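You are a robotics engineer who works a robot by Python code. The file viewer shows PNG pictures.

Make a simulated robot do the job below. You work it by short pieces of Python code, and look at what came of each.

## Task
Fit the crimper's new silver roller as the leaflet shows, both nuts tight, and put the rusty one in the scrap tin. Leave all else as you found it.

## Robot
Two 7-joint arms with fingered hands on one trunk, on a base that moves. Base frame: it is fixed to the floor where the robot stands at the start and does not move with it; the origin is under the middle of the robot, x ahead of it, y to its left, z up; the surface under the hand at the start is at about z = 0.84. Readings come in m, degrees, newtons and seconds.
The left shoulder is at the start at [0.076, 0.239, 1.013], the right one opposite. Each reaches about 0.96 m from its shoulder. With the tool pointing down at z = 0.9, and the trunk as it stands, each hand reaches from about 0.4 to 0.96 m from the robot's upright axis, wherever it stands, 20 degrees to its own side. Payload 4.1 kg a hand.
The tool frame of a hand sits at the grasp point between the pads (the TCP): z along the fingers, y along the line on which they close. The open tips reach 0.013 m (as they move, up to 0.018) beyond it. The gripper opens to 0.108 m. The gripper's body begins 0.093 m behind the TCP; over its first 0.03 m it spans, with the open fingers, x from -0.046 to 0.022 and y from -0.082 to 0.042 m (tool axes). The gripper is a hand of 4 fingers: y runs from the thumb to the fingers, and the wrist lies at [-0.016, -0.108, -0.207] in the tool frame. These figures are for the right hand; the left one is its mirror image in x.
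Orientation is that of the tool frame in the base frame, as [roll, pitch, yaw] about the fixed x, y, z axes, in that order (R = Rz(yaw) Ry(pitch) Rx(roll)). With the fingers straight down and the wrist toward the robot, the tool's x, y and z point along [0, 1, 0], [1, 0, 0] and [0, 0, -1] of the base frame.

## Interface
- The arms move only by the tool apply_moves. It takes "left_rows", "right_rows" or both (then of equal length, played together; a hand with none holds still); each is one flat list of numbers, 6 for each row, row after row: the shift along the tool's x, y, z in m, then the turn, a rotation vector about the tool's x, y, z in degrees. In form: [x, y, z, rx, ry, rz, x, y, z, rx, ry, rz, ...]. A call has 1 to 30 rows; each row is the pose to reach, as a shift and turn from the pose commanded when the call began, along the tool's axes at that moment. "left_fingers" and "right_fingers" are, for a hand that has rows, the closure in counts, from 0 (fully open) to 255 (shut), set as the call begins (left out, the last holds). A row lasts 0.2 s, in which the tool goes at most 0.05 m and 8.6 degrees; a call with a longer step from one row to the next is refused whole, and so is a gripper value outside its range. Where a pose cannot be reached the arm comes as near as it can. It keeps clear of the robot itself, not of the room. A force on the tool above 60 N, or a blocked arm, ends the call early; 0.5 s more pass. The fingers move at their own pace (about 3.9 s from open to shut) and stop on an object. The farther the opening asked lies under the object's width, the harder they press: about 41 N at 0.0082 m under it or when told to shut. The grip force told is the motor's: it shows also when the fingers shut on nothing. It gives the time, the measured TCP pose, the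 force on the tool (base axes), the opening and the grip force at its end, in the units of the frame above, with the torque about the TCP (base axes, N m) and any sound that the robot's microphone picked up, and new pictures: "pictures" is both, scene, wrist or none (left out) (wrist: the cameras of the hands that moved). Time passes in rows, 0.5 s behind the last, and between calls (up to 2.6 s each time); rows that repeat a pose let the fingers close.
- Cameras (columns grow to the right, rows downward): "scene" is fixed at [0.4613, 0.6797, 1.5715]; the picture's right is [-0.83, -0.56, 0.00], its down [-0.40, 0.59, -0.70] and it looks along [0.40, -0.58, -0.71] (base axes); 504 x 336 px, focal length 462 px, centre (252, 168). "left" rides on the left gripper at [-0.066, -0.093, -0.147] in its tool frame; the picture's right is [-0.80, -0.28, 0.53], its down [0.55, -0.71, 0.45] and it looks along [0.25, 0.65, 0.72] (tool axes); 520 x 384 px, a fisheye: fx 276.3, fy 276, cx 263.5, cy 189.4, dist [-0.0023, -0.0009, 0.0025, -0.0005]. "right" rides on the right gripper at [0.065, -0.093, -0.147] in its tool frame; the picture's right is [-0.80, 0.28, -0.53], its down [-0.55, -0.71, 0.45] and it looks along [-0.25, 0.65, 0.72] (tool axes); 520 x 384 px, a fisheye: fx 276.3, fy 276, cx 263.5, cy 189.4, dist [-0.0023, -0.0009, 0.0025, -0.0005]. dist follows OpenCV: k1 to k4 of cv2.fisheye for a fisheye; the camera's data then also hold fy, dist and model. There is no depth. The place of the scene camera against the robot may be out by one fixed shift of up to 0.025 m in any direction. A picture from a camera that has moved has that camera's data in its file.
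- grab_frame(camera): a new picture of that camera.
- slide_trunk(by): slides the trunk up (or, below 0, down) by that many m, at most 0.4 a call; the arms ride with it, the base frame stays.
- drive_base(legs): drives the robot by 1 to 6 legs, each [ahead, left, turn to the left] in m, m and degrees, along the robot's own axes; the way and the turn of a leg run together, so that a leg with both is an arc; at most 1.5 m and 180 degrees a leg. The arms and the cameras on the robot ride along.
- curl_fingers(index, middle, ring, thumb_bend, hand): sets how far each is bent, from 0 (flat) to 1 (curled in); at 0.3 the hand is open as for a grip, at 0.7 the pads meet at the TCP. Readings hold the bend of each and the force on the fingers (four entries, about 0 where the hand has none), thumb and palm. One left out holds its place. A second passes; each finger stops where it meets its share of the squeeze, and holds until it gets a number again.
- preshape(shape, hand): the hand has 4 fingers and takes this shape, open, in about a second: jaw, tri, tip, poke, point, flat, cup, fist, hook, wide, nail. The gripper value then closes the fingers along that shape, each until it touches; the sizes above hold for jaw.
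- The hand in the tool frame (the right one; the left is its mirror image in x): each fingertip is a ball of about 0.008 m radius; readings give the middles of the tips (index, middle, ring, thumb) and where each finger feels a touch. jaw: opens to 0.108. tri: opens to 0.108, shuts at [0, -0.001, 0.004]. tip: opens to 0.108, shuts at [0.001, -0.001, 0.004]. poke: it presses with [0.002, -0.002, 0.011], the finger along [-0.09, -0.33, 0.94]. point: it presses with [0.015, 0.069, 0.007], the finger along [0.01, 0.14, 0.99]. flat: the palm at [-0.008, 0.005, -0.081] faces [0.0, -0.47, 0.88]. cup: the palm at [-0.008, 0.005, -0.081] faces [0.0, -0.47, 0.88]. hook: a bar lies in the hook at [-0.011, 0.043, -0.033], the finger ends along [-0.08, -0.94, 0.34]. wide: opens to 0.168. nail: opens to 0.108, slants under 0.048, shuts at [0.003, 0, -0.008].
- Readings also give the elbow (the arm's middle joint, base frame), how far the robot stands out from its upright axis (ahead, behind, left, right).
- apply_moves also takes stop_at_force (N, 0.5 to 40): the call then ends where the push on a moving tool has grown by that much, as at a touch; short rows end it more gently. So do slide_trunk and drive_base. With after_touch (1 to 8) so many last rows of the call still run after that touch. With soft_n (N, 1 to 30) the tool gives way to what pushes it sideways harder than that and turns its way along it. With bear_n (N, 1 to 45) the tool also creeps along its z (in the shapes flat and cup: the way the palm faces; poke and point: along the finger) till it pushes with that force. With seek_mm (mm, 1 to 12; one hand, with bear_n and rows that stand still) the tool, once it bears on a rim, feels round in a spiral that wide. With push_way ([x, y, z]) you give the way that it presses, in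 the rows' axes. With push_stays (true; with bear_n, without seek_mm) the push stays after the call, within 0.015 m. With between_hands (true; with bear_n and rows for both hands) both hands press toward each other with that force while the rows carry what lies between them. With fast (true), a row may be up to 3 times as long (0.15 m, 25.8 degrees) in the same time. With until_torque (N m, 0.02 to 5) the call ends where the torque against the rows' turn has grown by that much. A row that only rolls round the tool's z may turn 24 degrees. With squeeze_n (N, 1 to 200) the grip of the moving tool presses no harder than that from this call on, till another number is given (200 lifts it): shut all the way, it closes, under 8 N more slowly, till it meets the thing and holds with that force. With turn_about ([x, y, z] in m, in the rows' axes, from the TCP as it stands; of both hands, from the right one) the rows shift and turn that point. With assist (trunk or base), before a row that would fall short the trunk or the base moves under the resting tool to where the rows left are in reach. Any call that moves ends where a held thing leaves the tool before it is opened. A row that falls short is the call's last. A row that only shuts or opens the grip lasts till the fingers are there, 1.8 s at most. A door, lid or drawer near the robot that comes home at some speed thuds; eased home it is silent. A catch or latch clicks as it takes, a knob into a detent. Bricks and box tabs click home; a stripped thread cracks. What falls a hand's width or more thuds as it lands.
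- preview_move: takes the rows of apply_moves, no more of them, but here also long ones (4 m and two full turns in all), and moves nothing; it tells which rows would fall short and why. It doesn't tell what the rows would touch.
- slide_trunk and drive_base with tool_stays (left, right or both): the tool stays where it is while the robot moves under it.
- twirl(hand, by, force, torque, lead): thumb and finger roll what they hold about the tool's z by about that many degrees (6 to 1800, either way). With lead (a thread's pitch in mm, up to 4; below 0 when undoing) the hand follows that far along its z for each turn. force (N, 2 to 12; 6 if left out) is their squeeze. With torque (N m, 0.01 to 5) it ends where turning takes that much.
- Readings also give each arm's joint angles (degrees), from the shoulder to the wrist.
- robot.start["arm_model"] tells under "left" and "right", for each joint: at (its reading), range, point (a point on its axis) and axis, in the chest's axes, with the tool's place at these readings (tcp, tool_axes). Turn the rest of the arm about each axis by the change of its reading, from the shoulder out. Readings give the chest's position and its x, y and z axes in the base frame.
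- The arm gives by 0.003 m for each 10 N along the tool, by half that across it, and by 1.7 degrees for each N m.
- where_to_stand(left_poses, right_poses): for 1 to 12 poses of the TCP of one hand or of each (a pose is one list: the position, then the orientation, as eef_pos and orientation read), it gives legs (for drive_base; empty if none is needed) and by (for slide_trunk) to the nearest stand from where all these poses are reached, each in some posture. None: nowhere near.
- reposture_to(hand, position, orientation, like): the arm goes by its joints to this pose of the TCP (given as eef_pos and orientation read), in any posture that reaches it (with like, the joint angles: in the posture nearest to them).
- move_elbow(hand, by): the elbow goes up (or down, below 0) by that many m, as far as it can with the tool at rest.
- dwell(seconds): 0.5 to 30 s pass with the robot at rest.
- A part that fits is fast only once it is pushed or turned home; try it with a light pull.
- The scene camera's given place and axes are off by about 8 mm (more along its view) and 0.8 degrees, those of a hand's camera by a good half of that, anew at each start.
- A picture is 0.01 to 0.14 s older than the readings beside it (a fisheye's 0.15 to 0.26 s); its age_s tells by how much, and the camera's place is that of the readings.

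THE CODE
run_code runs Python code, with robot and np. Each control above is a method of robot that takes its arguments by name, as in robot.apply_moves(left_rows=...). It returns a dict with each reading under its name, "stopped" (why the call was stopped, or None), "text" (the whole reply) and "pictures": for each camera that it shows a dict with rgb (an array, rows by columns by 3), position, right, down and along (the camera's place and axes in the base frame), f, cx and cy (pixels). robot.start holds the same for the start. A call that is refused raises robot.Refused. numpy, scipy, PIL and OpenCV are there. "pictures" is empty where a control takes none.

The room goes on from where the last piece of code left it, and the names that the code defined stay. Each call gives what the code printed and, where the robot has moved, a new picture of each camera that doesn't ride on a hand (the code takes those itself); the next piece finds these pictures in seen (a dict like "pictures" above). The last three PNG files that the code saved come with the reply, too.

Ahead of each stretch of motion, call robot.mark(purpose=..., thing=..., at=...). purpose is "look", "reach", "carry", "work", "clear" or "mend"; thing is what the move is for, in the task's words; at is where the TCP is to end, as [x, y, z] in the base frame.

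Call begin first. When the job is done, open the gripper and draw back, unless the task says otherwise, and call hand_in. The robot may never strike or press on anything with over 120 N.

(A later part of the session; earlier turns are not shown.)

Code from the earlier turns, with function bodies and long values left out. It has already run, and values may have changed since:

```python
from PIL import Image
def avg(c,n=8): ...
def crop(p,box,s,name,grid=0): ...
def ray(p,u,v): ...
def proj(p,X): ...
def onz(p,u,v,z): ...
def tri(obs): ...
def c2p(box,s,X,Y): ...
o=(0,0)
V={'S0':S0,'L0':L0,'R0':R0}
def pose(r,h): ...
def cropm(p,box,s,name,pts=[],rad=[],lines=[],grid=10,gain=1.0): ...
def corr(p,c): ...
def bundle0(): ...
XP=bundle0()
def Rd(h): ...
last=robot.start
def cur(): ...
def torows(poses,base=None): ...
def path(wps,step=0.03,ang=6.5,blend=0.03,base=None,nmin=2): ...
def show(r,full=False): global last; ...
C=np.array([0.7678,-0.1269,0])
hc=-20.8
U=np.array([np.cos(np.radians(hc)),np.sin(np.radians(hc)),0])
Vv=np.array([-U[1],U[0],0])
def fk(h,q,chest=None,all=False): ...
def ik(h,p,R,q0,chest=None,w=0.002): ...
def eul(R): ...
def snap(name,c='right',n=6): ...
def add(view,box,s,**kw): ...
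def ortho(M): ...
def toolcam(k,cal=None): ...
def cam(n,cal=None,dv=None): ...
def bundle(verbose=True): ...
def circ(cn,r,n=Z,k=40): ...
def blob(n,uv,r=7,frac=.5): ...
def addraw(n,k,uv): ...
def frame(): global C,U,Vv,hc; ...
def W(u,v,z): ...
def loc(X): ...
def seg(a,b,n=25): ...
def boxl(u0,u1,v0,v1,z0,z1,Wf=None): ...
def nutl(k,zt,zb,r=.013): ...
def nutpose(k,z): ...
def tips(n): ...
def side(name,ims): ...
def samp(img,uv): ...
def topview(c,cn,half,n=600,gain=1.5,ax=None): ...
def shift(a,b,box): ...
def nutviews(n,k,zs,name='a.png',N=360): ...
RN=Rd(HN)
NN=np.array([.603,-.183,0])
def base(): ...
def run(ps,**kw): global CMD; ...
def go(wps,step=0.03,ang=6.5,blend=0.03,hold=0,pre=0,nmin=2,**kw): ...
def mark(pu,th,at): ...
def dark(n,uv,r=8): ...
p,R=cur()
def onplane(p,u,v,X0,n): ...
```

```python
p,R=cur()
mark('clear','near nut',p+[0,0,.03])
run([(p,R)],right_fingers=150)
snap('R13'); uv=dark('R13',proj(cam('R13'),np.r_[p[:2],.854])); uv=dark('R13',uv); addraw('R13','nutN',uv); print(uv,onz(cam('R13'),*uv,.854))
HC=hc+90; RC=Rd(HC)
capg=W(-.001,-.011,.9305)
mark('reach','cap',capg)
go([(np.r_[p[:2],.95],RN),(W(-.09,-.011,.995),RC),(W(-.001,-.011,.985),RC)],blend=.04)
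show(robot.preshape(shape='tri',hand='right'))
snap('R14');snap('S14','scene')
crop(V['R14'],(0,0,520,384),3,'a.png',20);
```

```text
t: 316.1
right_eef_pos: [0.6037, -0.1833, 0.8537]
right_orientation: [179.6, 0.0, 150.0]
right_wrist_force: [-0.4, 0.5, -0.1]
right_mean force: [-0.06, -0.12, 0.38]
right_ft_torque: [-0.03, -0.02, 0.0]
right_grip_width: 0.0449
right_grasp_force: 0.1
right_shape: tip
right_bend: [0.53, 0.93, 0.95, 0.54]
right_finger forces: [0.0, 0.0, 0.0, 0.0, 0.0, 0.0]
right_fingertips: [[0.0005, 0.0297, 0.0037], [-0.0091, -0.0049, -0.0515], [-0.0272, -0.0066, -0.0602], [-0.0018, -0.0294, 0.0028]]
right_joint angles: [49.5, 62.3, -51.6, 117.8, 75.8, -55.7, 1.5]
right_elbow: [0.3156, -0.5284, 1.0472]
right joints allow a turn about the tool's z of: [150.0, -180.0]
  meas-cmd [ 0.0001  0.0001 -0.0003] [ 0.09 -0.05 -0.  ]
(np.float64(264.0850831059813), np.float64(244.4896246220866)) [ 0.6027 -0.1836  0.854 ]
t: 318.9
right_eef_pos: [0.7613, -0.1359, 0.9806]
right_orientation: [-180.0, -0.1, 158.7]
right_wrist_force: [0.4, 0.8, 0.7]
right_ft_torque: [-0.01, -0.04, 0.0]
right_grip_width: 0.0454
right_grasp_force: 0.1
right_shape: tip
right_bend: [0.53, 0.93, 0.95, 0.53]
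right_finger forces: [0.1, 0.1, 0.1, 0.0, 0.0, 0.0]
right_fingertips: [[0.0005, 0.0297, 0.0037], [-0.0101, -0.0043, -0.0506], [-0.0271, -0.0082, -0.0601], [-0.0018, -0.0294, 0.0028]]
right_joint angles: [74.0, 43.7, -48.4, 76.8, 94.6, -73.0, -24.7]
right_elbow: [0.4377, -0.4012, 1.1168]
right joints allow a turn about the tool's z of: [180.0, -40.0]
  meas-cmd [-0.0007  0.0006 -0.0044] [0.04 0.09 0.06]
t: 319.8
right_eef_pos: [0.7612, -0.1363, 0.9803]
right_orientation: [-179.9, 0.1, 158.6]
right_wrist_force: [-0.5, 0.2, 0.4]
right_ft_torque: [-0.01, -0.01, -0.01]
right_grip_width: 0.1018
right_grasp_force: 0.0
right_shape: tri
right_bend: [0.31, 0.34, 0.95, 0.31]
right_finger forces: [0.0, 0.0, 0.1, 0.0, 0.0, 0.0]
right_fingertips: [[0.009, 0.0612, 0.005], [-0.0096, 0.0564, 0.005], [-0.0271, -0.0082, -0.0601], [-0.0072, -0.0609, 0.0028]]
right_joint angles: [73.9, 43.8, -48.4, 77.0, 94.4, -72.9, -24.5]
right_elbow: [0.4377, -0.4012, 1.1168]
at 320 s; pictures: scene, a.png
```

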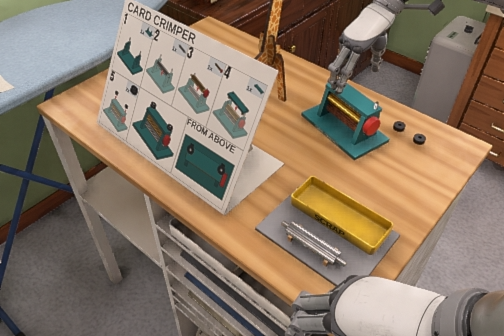

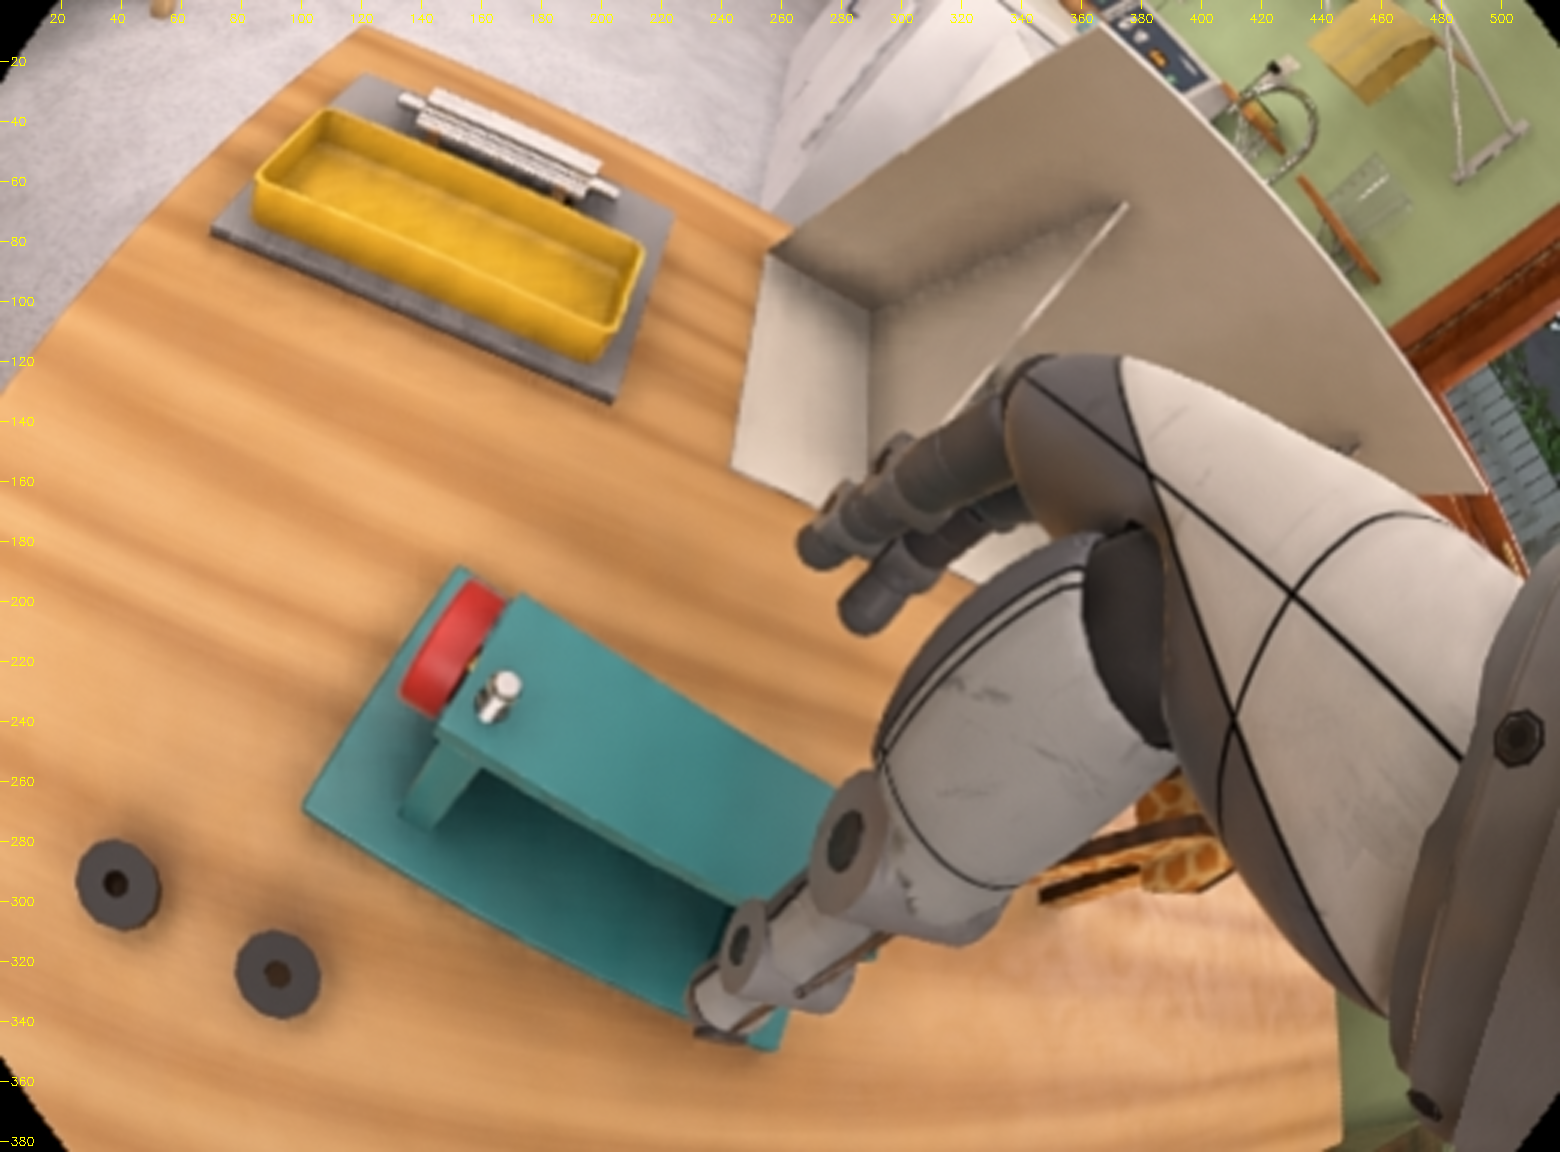

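```python
CMD=None
capg=W(-.001,-.011,.931)
go([(capg,RC)],step=.018,hold=1,right_fingers=100)
snap('R15')
print(loc(cur()[0]),[loc(t) for t in tips('R15')])
cropm(cam('R15'),(120,160,340,330),6,'a.png',tips('R15'),[.008]*4,lines=boxl(-.068,.068,-.033,.011,.932,.922),gain=1.3)
Image.fromarray(topview(cam('R14'),W(-.06,-.021,.932),.02)).save('b.png')
```

```text
t: 321.3
right_eef_pos: [0.7644, -0.1361, 0.9339]
right_orientation: [-179.9, 0.1, 158.6]
right_wrist_force: [-0.2, 0.4, -0.3]
right_ft_torque: [0.0, 0.01, -0.02]
right_grip_width: 0.0637
right_grasp_force: 0.0
right_shape: tri
right_bend: [0.47, 0.45, 0.95, 0.47]
right_finger forces: [0.0, 0.0, 0.0, 0.0, 0.1, 0.0]
right_fingertips: [[0.0087, 0.0387, 0.0035], [-0.0099, 0.0408, 0.0033], [-0.0271, -0.0082, -0.0601], [-0.0038, -0.039, 0.003]]
right_joint angles: [70.9, 42.9, -50.6, 76.7, 93.2, -69.0, -26.2]
right_elbow: [0.4361, -0.4028, 1.0928]
right joints allow a turn about the tool's z of: [180.0, -40.0]
  meas-cmd [0.0024 0.0004 0.0029] [-0.13 -0.06 -0.04]
[ 0.001  -0.0097  0.9339] [array([-0.0076,  0.029 ,  0.9303]), array([0.011 , 0.0311, 0.9305]), array([ 0.028 , -0.0178,  0.9941]), array([ 0.0048, -0.0487,  0.931 ])]
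at 321 s; pictures: scene, a.png, b.png
```

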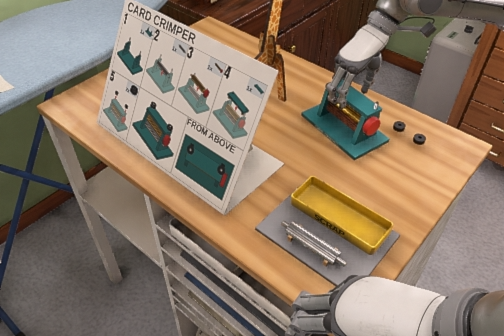

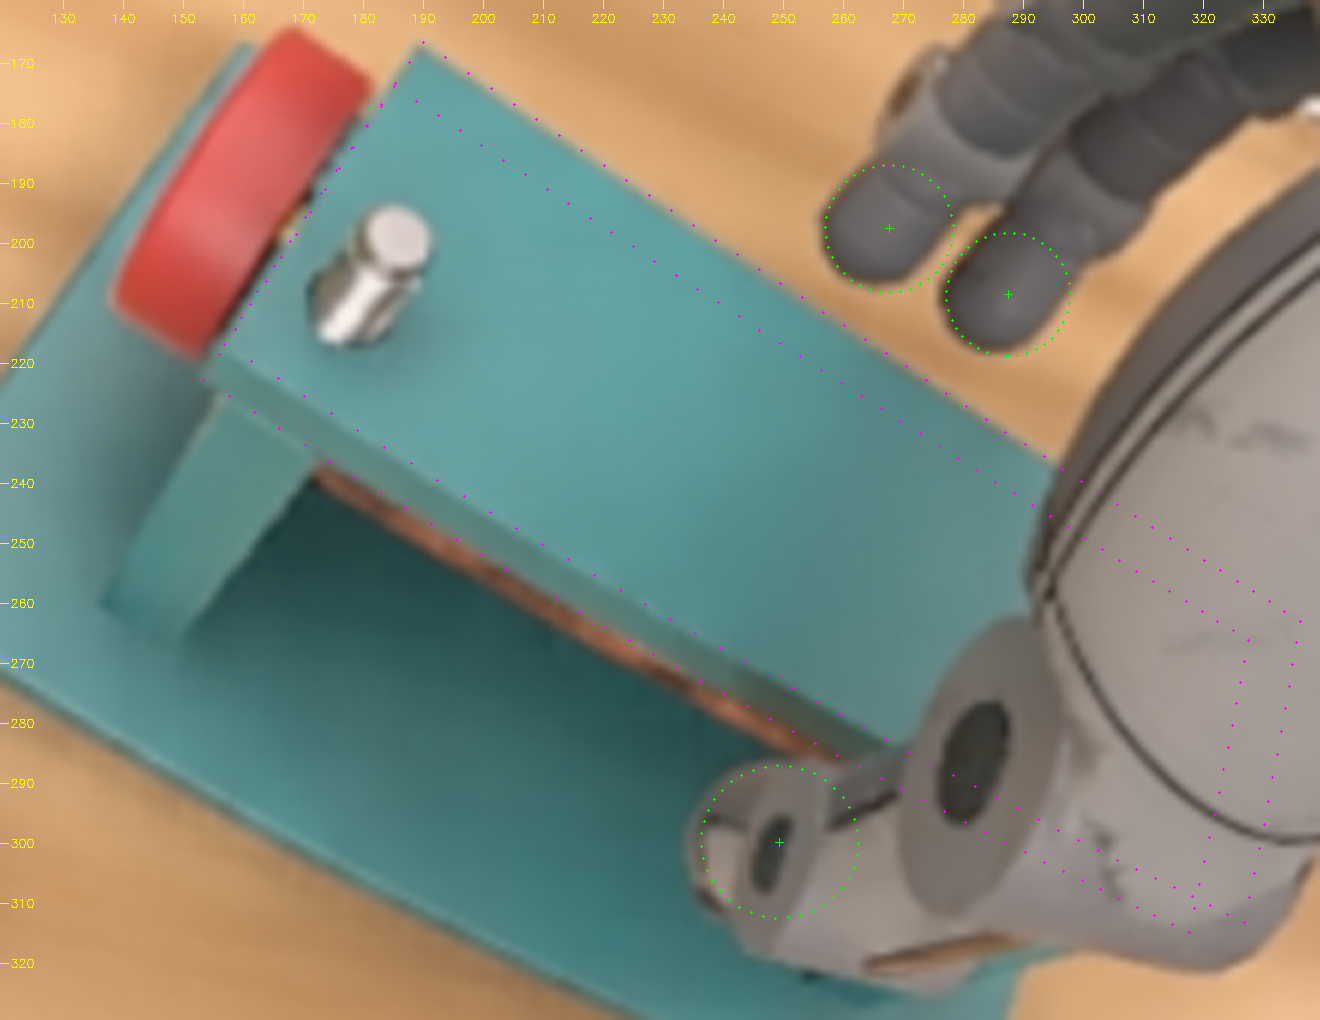

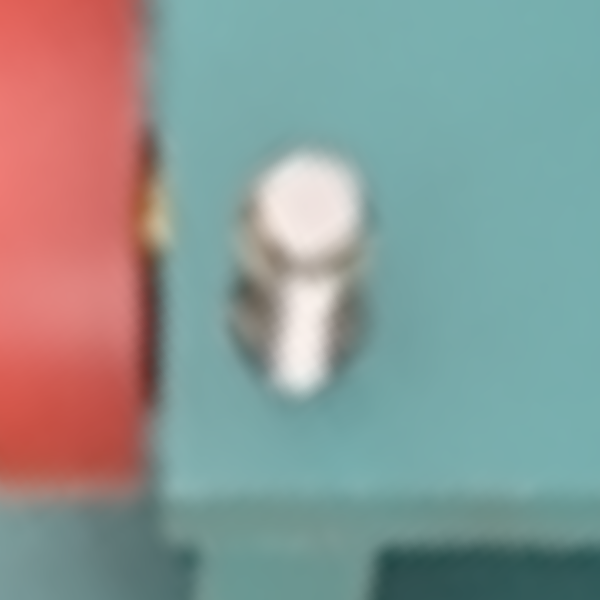

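```python
CMD=None
capg=W(-.001,-.011,.9305)
run([(capg,RC)]*2,right_fingers=120)
print(loc(cur()[0]),[loc(cur()[0]+cur()[1]@t) for t in np.array(last['right_fingertips'])])
if np.abs(cur()[0]-capg).max()<.0015:
    run([(capg,RC)]*5,right_fingers=255,squeeze_n=14)
    snap('R16')
    print(loc(cur()[0]),[loc(t) for t in tips('R16')])
    cropm(cam('R16'),(120,160,340,330),6,'a.png',tips('R16'),[.008]*4,lines=boxl(-.068,.068,-.033,.011,.932,.922),gain=1.3)
```

```text
t: 322.2
right_eef_pos: [0.7623, -0.1363, 0.9295]
right_orientation: [-179.9, 0.1, 158.6]
right_wrist_force: [0.2, 1.1, 0.3]
right_ft_torque: [0.01, -0.04, -0.02]
right_grip_width: 0.0575
right_grasp_force: 0.0
right_shape: tri
right_bend: [0.49, 0.48, 0.95, 0.49]
right_finger forces: [0.0, 0.1, 0.0, 0.0, 0.1, 0.0]
right_fingertips: [[0.0085, 0.0361, 0.004], [-0.0099, 0.0375, 0.0038], [-0.0271, -0.0082, -0.0601], [-0.0034, -0.0356, 0.0028]]
right_joint angles: [70.4, 43.1, -50.7, 77.3, 93.0, -68.6, -26.1]
right_elbow: [0.4325, -0.4042, 1.0941]
right joints allow a turn about the tool's z of: [180.0, -40.0]
  meas-cmd [ 0.0003  0.0002 -0.001 ] [-0.13 -0.06 -0.04]
[-0.0008 -0.0107  0.9295] [array([-0.0093,  0.0254,  0.9254]), array([0.0091, 0.0268, 0.9257]), array([ 0.0261, -0.0188,  0.9897]), array([ 0.0025, -0.0463,  0.9268])]
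t: 324.5
right_eef_pos: [0.7622, -0.1359, 0.9294]
right_orientation: [-179.9, 0.1, 158.6]
right_wrist_force: [0.6, 1.0, -0.7]
right_mean force: [0.6, 0.25, 0.11]
right_ft_torque: [-0.01, 0.04, -0.01]
right_grip_width: 0.04
right_grasp_force: 14.0
right_shape: tri
right_bend: [0.55, 0.55, 1.0, 0.55]
right_finger forces: [6.6, 6.7, 0.0, 0.0, 12.2, 0.0]
right_fingertips: [[0.0094, 0.028, 0.0045], [-0.0093, 0.0282, 0.0042], [-0.0279, -0.0044, -0.0702], [-0.0023, -0.0286, 0.0034]]
right_touch: [[0.0088, 0.0227, 0.003], [-0.0095, 0.0229, 0.0031], -, [-0.0021, -0.021, 0.0024]]
right_joint angles: [70.4, 43.1, -50.7, 77.5, 92.9, -68.6, -26.0]
right_elbow: [0.4314, -0.4038, 1.0921]
right joints allow a turn about the tool's z of: [180.0, -40.0]
  meas-cmd [ 0.0002  0.0006 -0.0011] [-0.13 -0.06 -0.04]
[-0.0011 -0.0103  0.9294] [array([-0.0105,  0.0177,  0.9248]), array([0.0082, 0.0178, 0.9252]), array([ 0.0267, -0.0146,  0.9997]), array([ 0.0012, -0.039 ,  0.9261])]
at 324 s; pictures: scene, a.png
```

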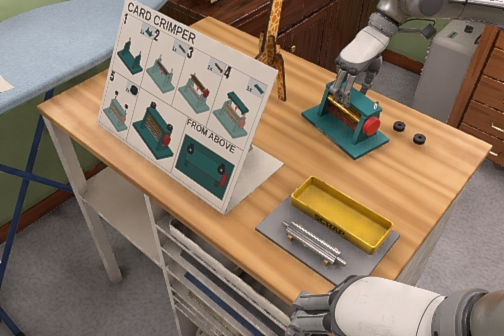

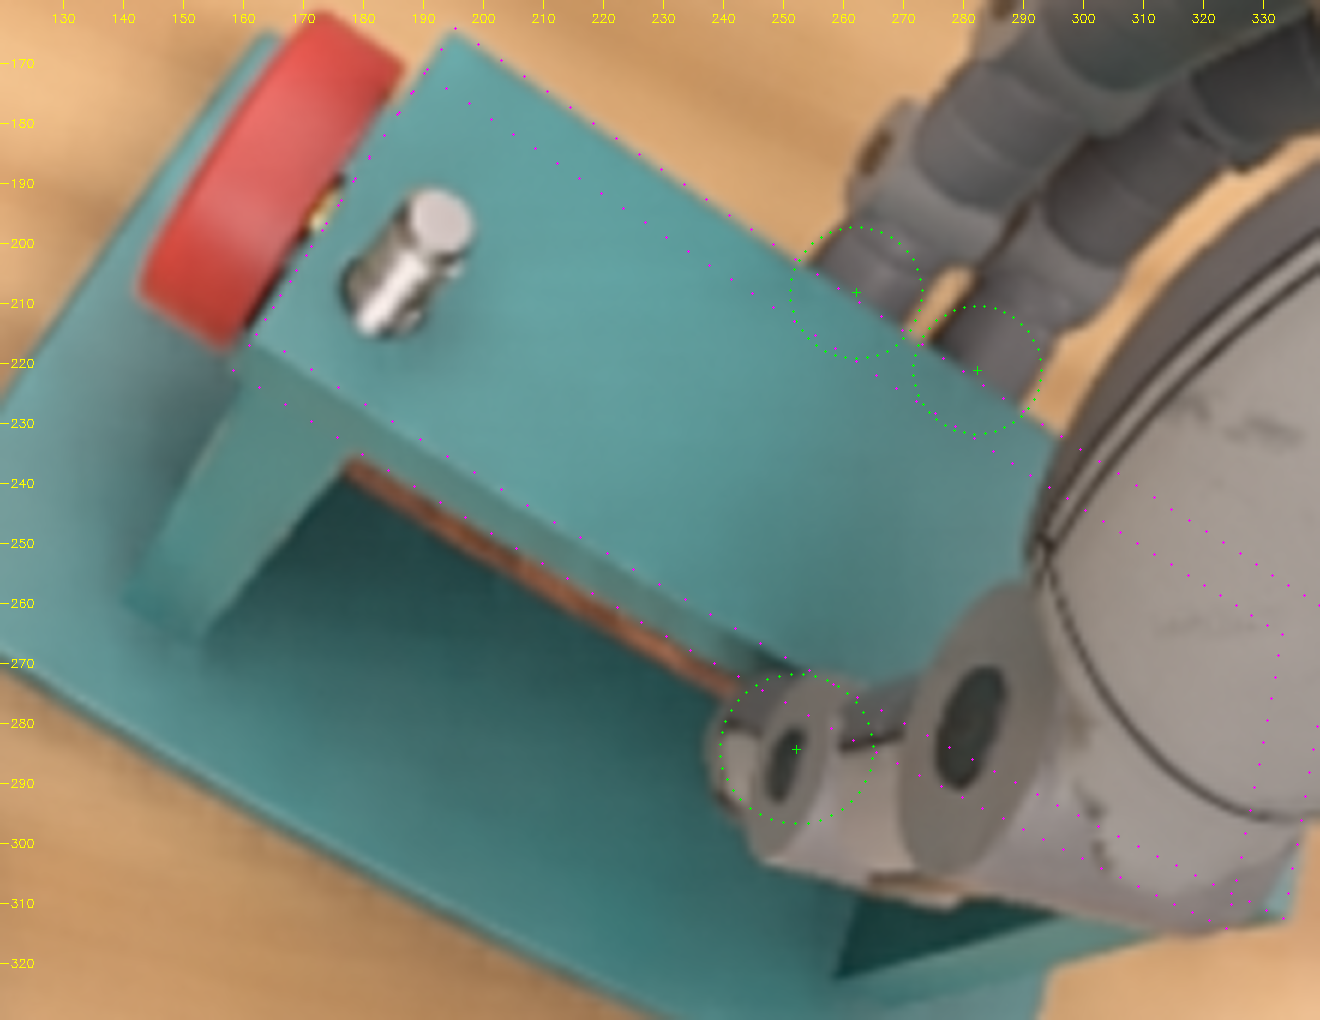

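```python
CAPHOME=cur(); 
CAPT=np.array([.588,-.072,0])
mark('carry','cap',CAPT+[0,0,.855])
p,R=base()
go([(p+[0,0,.045],R)],step=.008,stop_at_force=12)
snap('R17');snap('S17','scene');snap('L17','left')
print(loc(cur()[0]))
dz=cur()[0][2]-CAPHOME[0][2]
cropm(cam('R17'),(100,150,350,340),6,'a.png',gain=1.3)
cropm(cam('S17'),(305,50,395,150),12,'b.png',gain=1.3)
cropm(cam('L17'),(450,0,520,65),12,'c.png',gain=1.3);
```

```text
t: 327.0
right_eef_pos: [0.7612, -0.137, 0.9763]
right_orientation: [-179.9, 0.1, 158.6]
right_wrist_force: [-0.4, 0.0, -1.2]
right_ft_torque: [0.0, 0.01, 0.02]
right_grip_width: 0.0399
right_grasp_force: 14.1
right_shape: tri
right_bend: [0.55, 0.55, 1.0, 0.55]
right_finger forces: [6.5, 6.5, 0.0, 0.0, 13.1, 0.0]
right_fingertips: [[0.009, 0.0269, 0.0037], [-0.0093, 0.0282, 0.0042], [-0.0275, -0.005, -0.0711], [-0.0023, -0.0286, 0.0034]]
right_touch: [[0.0093, 0.0231, 0.0036], [-0.0098, 0.0219, 0.0038], -, [-0.0024, -0.0228, 0.0026]]
right_joint angles: [73.7, 44.0, -49.0, 77.3, 94.6, -72.3, -24.6]
right_elbow: [0.4317, -0.4013, 1.1174]
right joints allow a turn about the tool's z of: [180.0, -40.0]
  meas-cmd [-0.0008 -0.0005  0.0008] [-0.13 -0.06 -0.04]
[-0.0016 -0.0117  0.9763]
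at 327 s; pictures: scene, a.png, b.png, c.png
```

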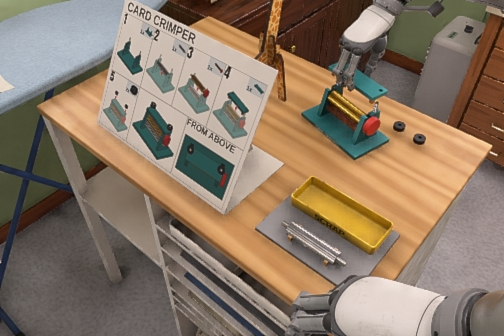

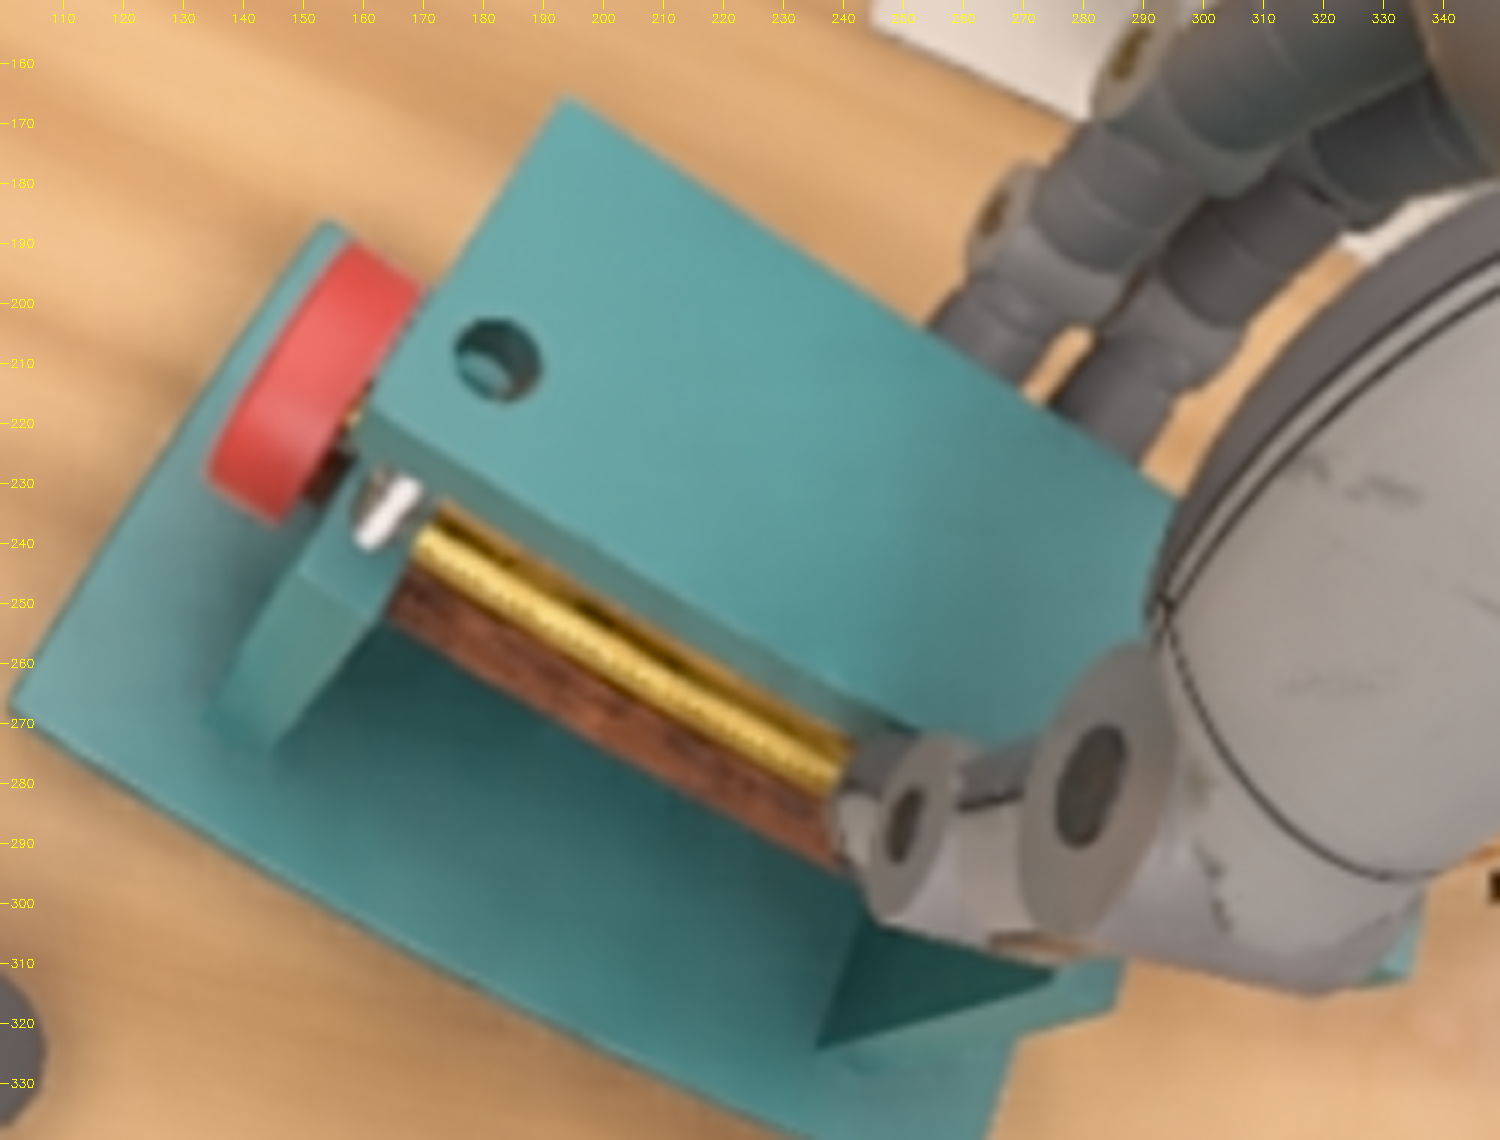

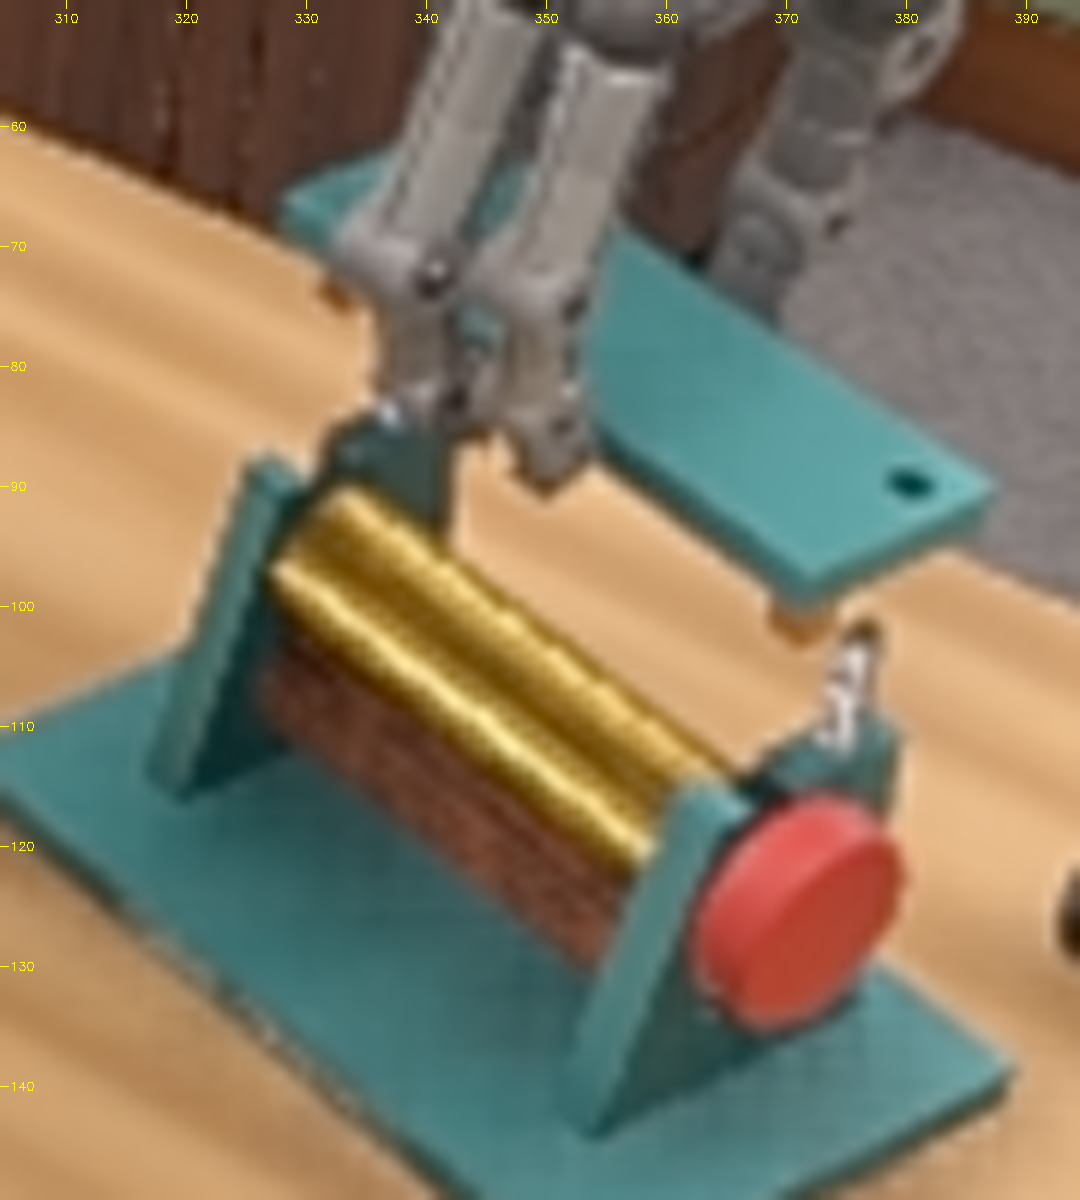

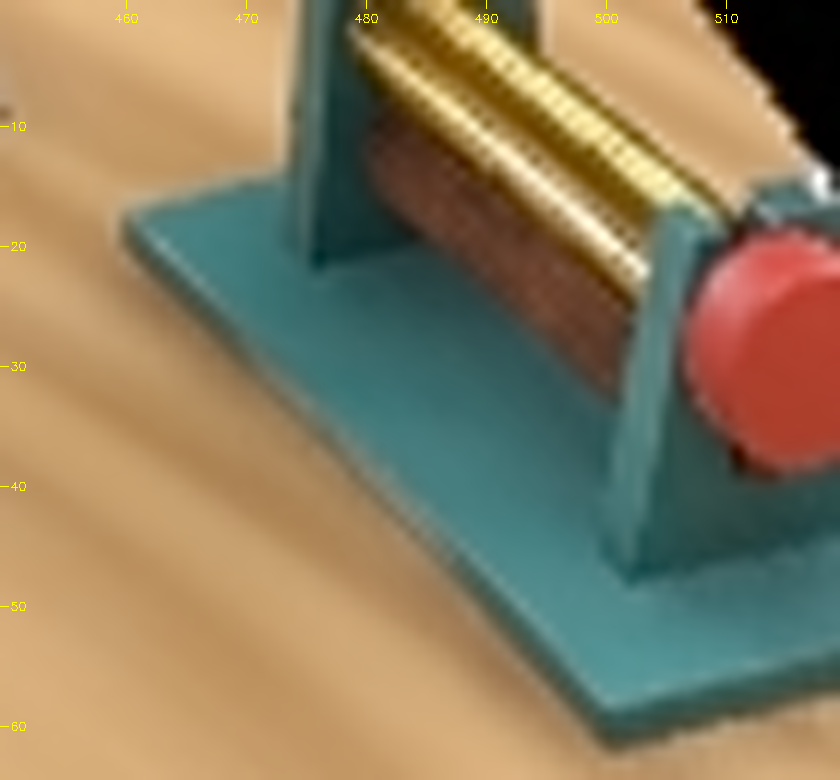

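```python
c=cam('S17'); bb=(305,50)
print('dz',dz)
for nm,xy in dict(capNL=(808,572),capNLb=(803,603),capNR=(998,487),t_corner=(795,649),t_left=(765,625),t_right=(830,632),far_t=(342,316)).items():
    uv=c2p(bb,12,*xy)
    print(nm,[loc(onplane(c,*uv,W(0,v-.0014,0),Vv))-[0,-.0014,dz] for v in ({'capNL':[.011],'capNLb':[.011],'capNR':[-.033],'t_right':[-.003,-.004]}.get(nm,[.003,.004]))])
for k in ['nutF','nutN']:
    X=XP.get(k,np.array([.6027,-.1836,.854])); uv=dark('R14',proj(cam('R14'),X),7); uv=dark('R14',uv,7); addraw('R14',k,uv); print(k,onz(cam('R14'),*uv,.854))
addraw('R14','studN',c2p(o,3,508,685))
Image.fromarray(topview(cam('R17'),W(-.0605,-.0225,.932+dz),.02)).save('b.png')
```

```text
dz 0.04689999999999994
capNL [array([-0.069,  0.011,  0.932])]
capNLb [array([-0.0694,  0.011 ,  0.9256])]
capNR [array([-0.0708, -0.033 ,  0.9329])]
t_corner [array([-0.0638,  0.003 ,  0.9084]), array([-0.0646,  0.004 ,  0.9094])]
t_left [array([-0.0562,  0.003 ,  0.9089]), array([-0.057 ,  0.004 ,  0.9098])]
t_right [array([-0.0658, -0.003 ,  0.9109]), array([-0.065 , -0.004 ,  0.9099])]
far_t [array([0.0574, 0.003 , 0.9094]), array([0.0564, 0.004 , 0.9103])]
nutF [ 0.6583 -0.1987  0.854 ]
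nutN [ 0.6035 -0.1832  0.854 ]
at 327 s; pictures: b.png
```

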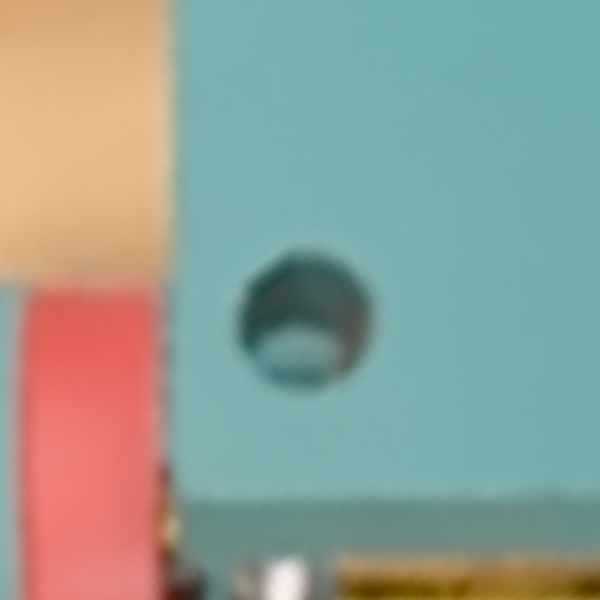

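```python
nutN=np.array([.603,-.1834,0])
CAPO=nutN-.030*U+.026*Vv
CAPT=CAPO-.0011*U-.0103*Vv; print(CAPT)
mark('carry','cap',CAPT+[0,0,.8605])
p,R=base()
go([(p-.05*U+[0,0,.018],R),(CAPT+[0,0,.985]+.01*U,R),(CAPT+[0,0,.871],R)],blend=.035,step=.028)
run([(CAPT+[0,0,z],R) for z in [.867,.864,.862,.8605,.859,.8575,.856]],stop_at_force=2.5)
snap('R18');snap('S18','scene')
cropm(cam('R18'),(100,150,370,340),5,'a.png',gain=1.3)
cropm(cam('S18'),(375,90,465,180),10,'b.png',gain=1.3);
```

```text
[ 0.5798 -0.1575  0.    ]
t: 330.1
right_eef_pos: [0.5791, -0.1582, 0.8736]
right_orientation: [-179.9, 0.1, 158.6]
right_wrist_force: [-0.9, -0.3, -1.6]
right_ft_torque: [0.0, 0.01, 0.01]
right_grip_width: 0.0396
right_grasp_force: 13.7
right_shape: tri
right_bend: [0.55, 0.55, 1.0, 0.55]
right_finger forces: [6.5, 6.5, 0.0, 0.1, 13.0, 0.0]
right_fingertips: [[0.0096, 0.0269, 0.0043], [-0.0094, 0.0276, 0.004], [-0.0275, -0.005, -0.0711], [-0.0023, -0.0286, 0.0034]]
right_touch: [[0.0092, 0.0219, 0.0044], [-0.0101, 0.0229, 0.004], -, [-0.0024, -0.0224, 0.0031]]
right_joint angles: [51.9, 61.9, -51.0, 121.1, 81.0, -58.7, -3.5]
right_elbow: [0.3279, -0.5262, 1.0584]
right joints allow a turn about the tool's z of: [150.0, -180.0]
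  meas-cmd [-0.0007 -0.0007  0.0026] [-0.13 -0.06 -0.04]
t: 332.0
right_eef_pos: [0.578, -0.1591, 0.862]
right_orientation: [-179.9, 0.1, 158.6]
right_wrist_force: [-0.8, 0.6, 0.2]
right_ft_torque: [-0.02, -0.01, -0.02]
right_grip_width: 0.04
right_grasp_force: 14.2
right_shape: tri
right_bend: [0.55, 0.55, 1.0, 0.55]
right_finger forces: [6.1, 6.3, 0.1, 0.0, 12.5, 0.1]
right_fingertips: [[0.0088, 0.027, 0.0041], [-0.0094, 0.0276, 0.004], [-0.0275, -0.005, -0.0711], [-0.0023, -0.0286, 0.0034]]
right_touch: [[0.0094, 0.0222, 0.0045], [-0.0097, 0.0223, 0.0039], -, [-0.0024, -0.0231, 0.0028]]
right_joint angles: [50.9, 61.4, -51.6, 120.8, 79.9, -58.0, -3.9]
right_elbow: [0.3264, -0.5238, 1.0509]
right joints allow a turn about the tool's z of: [150.0, -180.0]
stopped in row 7 (right hand): the force on the tool changed by as much as was asked; the commanded pose now lies on the row's line, as far along as the tool got
at 332 s; pictures: scene, a.png, b.png
```

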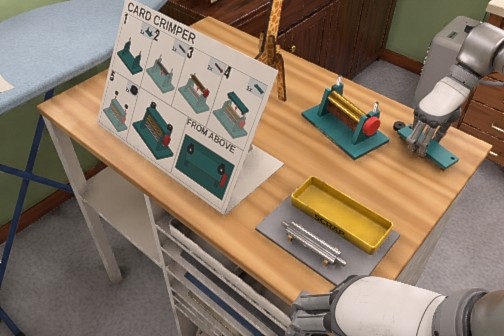

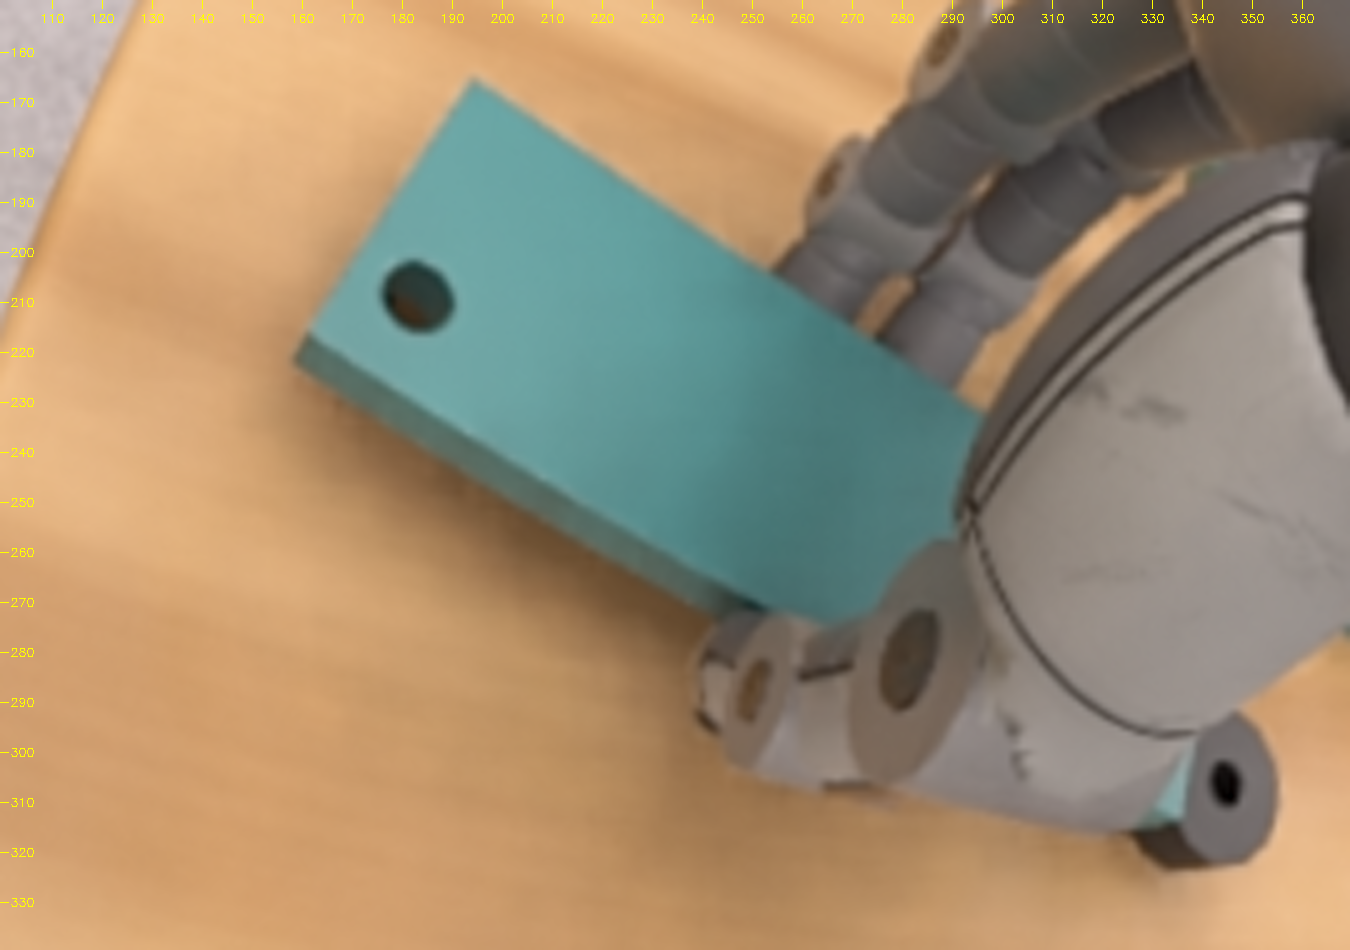

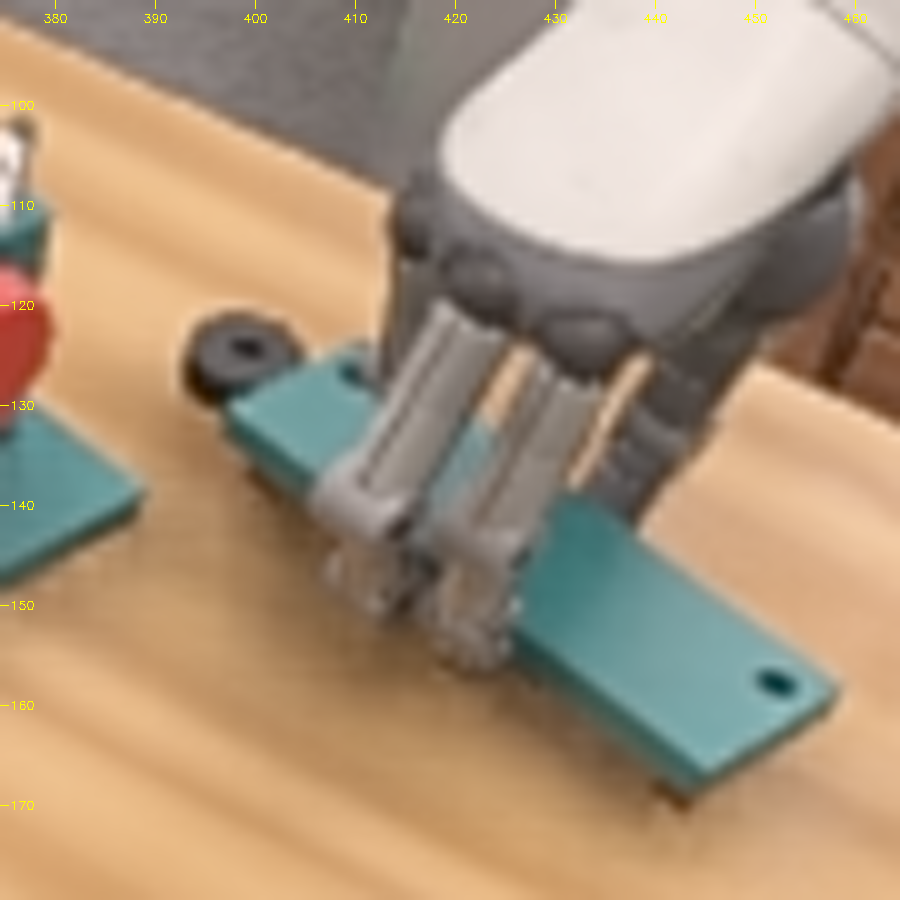

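```python
CAPDOWN=cur(); p,R=cur()
mark('clear','cap',p+[0,0,.04])
run([(p,R)],right_fingers=112)
snap('R19')
brg=W(-.008,0,.904)
mark('reach','brass roller',brg)
go([(np.r_[p[:2],.96],RC),(W(-.10,-.003,.995),RC),(W(-.008,0,.99),RC),(W(-.008,0,.95),RC)],blend=.035,hold=1,step=.028)
snap('R20');snap('S20','scene');snap('L20','left')
print(loc(cur()[0]))
side('a.png',[cropm(cam('R19'),(140,150,370,340),4,'/tmp/x.jpg',gain=1.3),cropm(cam('S20'),(385,110,465,180),8,'/tmp/x.jpg',gain=1.3)])
def cyl(u0,u1,z,r,v=0): return [circ(W(u,v,z),r,U) for u in (u0,u1)]
cropm(cam('R20'),(110,160,350,345),6,'b.png',lines=cyl(-.052,.052,.901,.014)+cyl(-.082,-.07,.901,.021),gain=1.3);
```

```text
t: 333.4
right_eef_pos: [0.5782, -0.1592, 0.8621]
right_orientation: [-179.9, 0.1, 158.6]
right_wrist_force: [0.1, -0.2, 0.2]
right_mean force: [-0.3, 0.05, 0.04]
right_ft_torque: [-0.01, 0.0, 0.02]
right_grip_width: 0.0606
right_grasp_force: 0.0
right_shape: tri
right_bend: [0.47, 0.48, 0.96, 0.48]
right_finger forces: [0.0, 0.1, 0.0, 0.0, 0.0, 0.0]
right_fingertips: [[0.0092, 0.0377, 0.0042], [-0.0098, 0.0379, 0.0042], [-0.0268, -0.0071, -0.0616], [-0.0041, -0.0394, 0.0035]]
right_joint angles: [50.9, 61.5, -51.5, 120.8, 79.9, -57.9, -3.9]
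right_elbow: [0.3264, -0.5238, 1.0509]
right joints allow a turn about the tool's z of: [150.0, -180.0]
  meas-cmd [ 0.0002 -0.0001  0.0001] [0. 0. 0.]
t: 336.9
right_eef_pos: [0.7595, -0.1222, 0.9467]
right_orientation: [179.9, -0.2, 158.6]
right_wrist_force: [0.6, -0.1, 0.4]
right_ft_torque: [0.05, 0.0, 0.02]
right_grip_width: 0.0609
right_grasp_force: 0.1
right_shape: tri
right_bend: [0.47, 0.48, 0.95, 0.47]
right_finger forces: [0.0, 0.0, 0.0, 0.0, 0.0, 0.0]
right_fingertips: [[0.0092, 0.0377, 0.0042], [-0.0098, 0.0379, 0.0042], [-0.0267, -0.0079, -0.06], [-0.0041, -0.0394, 0.0035]]
right_joint angles: [72.5, 42.9, -51.3, 77.9, 93.9, -69.0, -24.0]
right_elbow: [0.4368, -0.3981, 1.1023]
right joints allow a turn about the tool's z of: [180.0, -40.0]
  meas-cmd [-0.      0.0015 -0.0033] [ 0.17  0.15 -0.04]
[-0.0086  0.0014  0.9467]
at 337 s; pictures: scene, a.png, b.png
```

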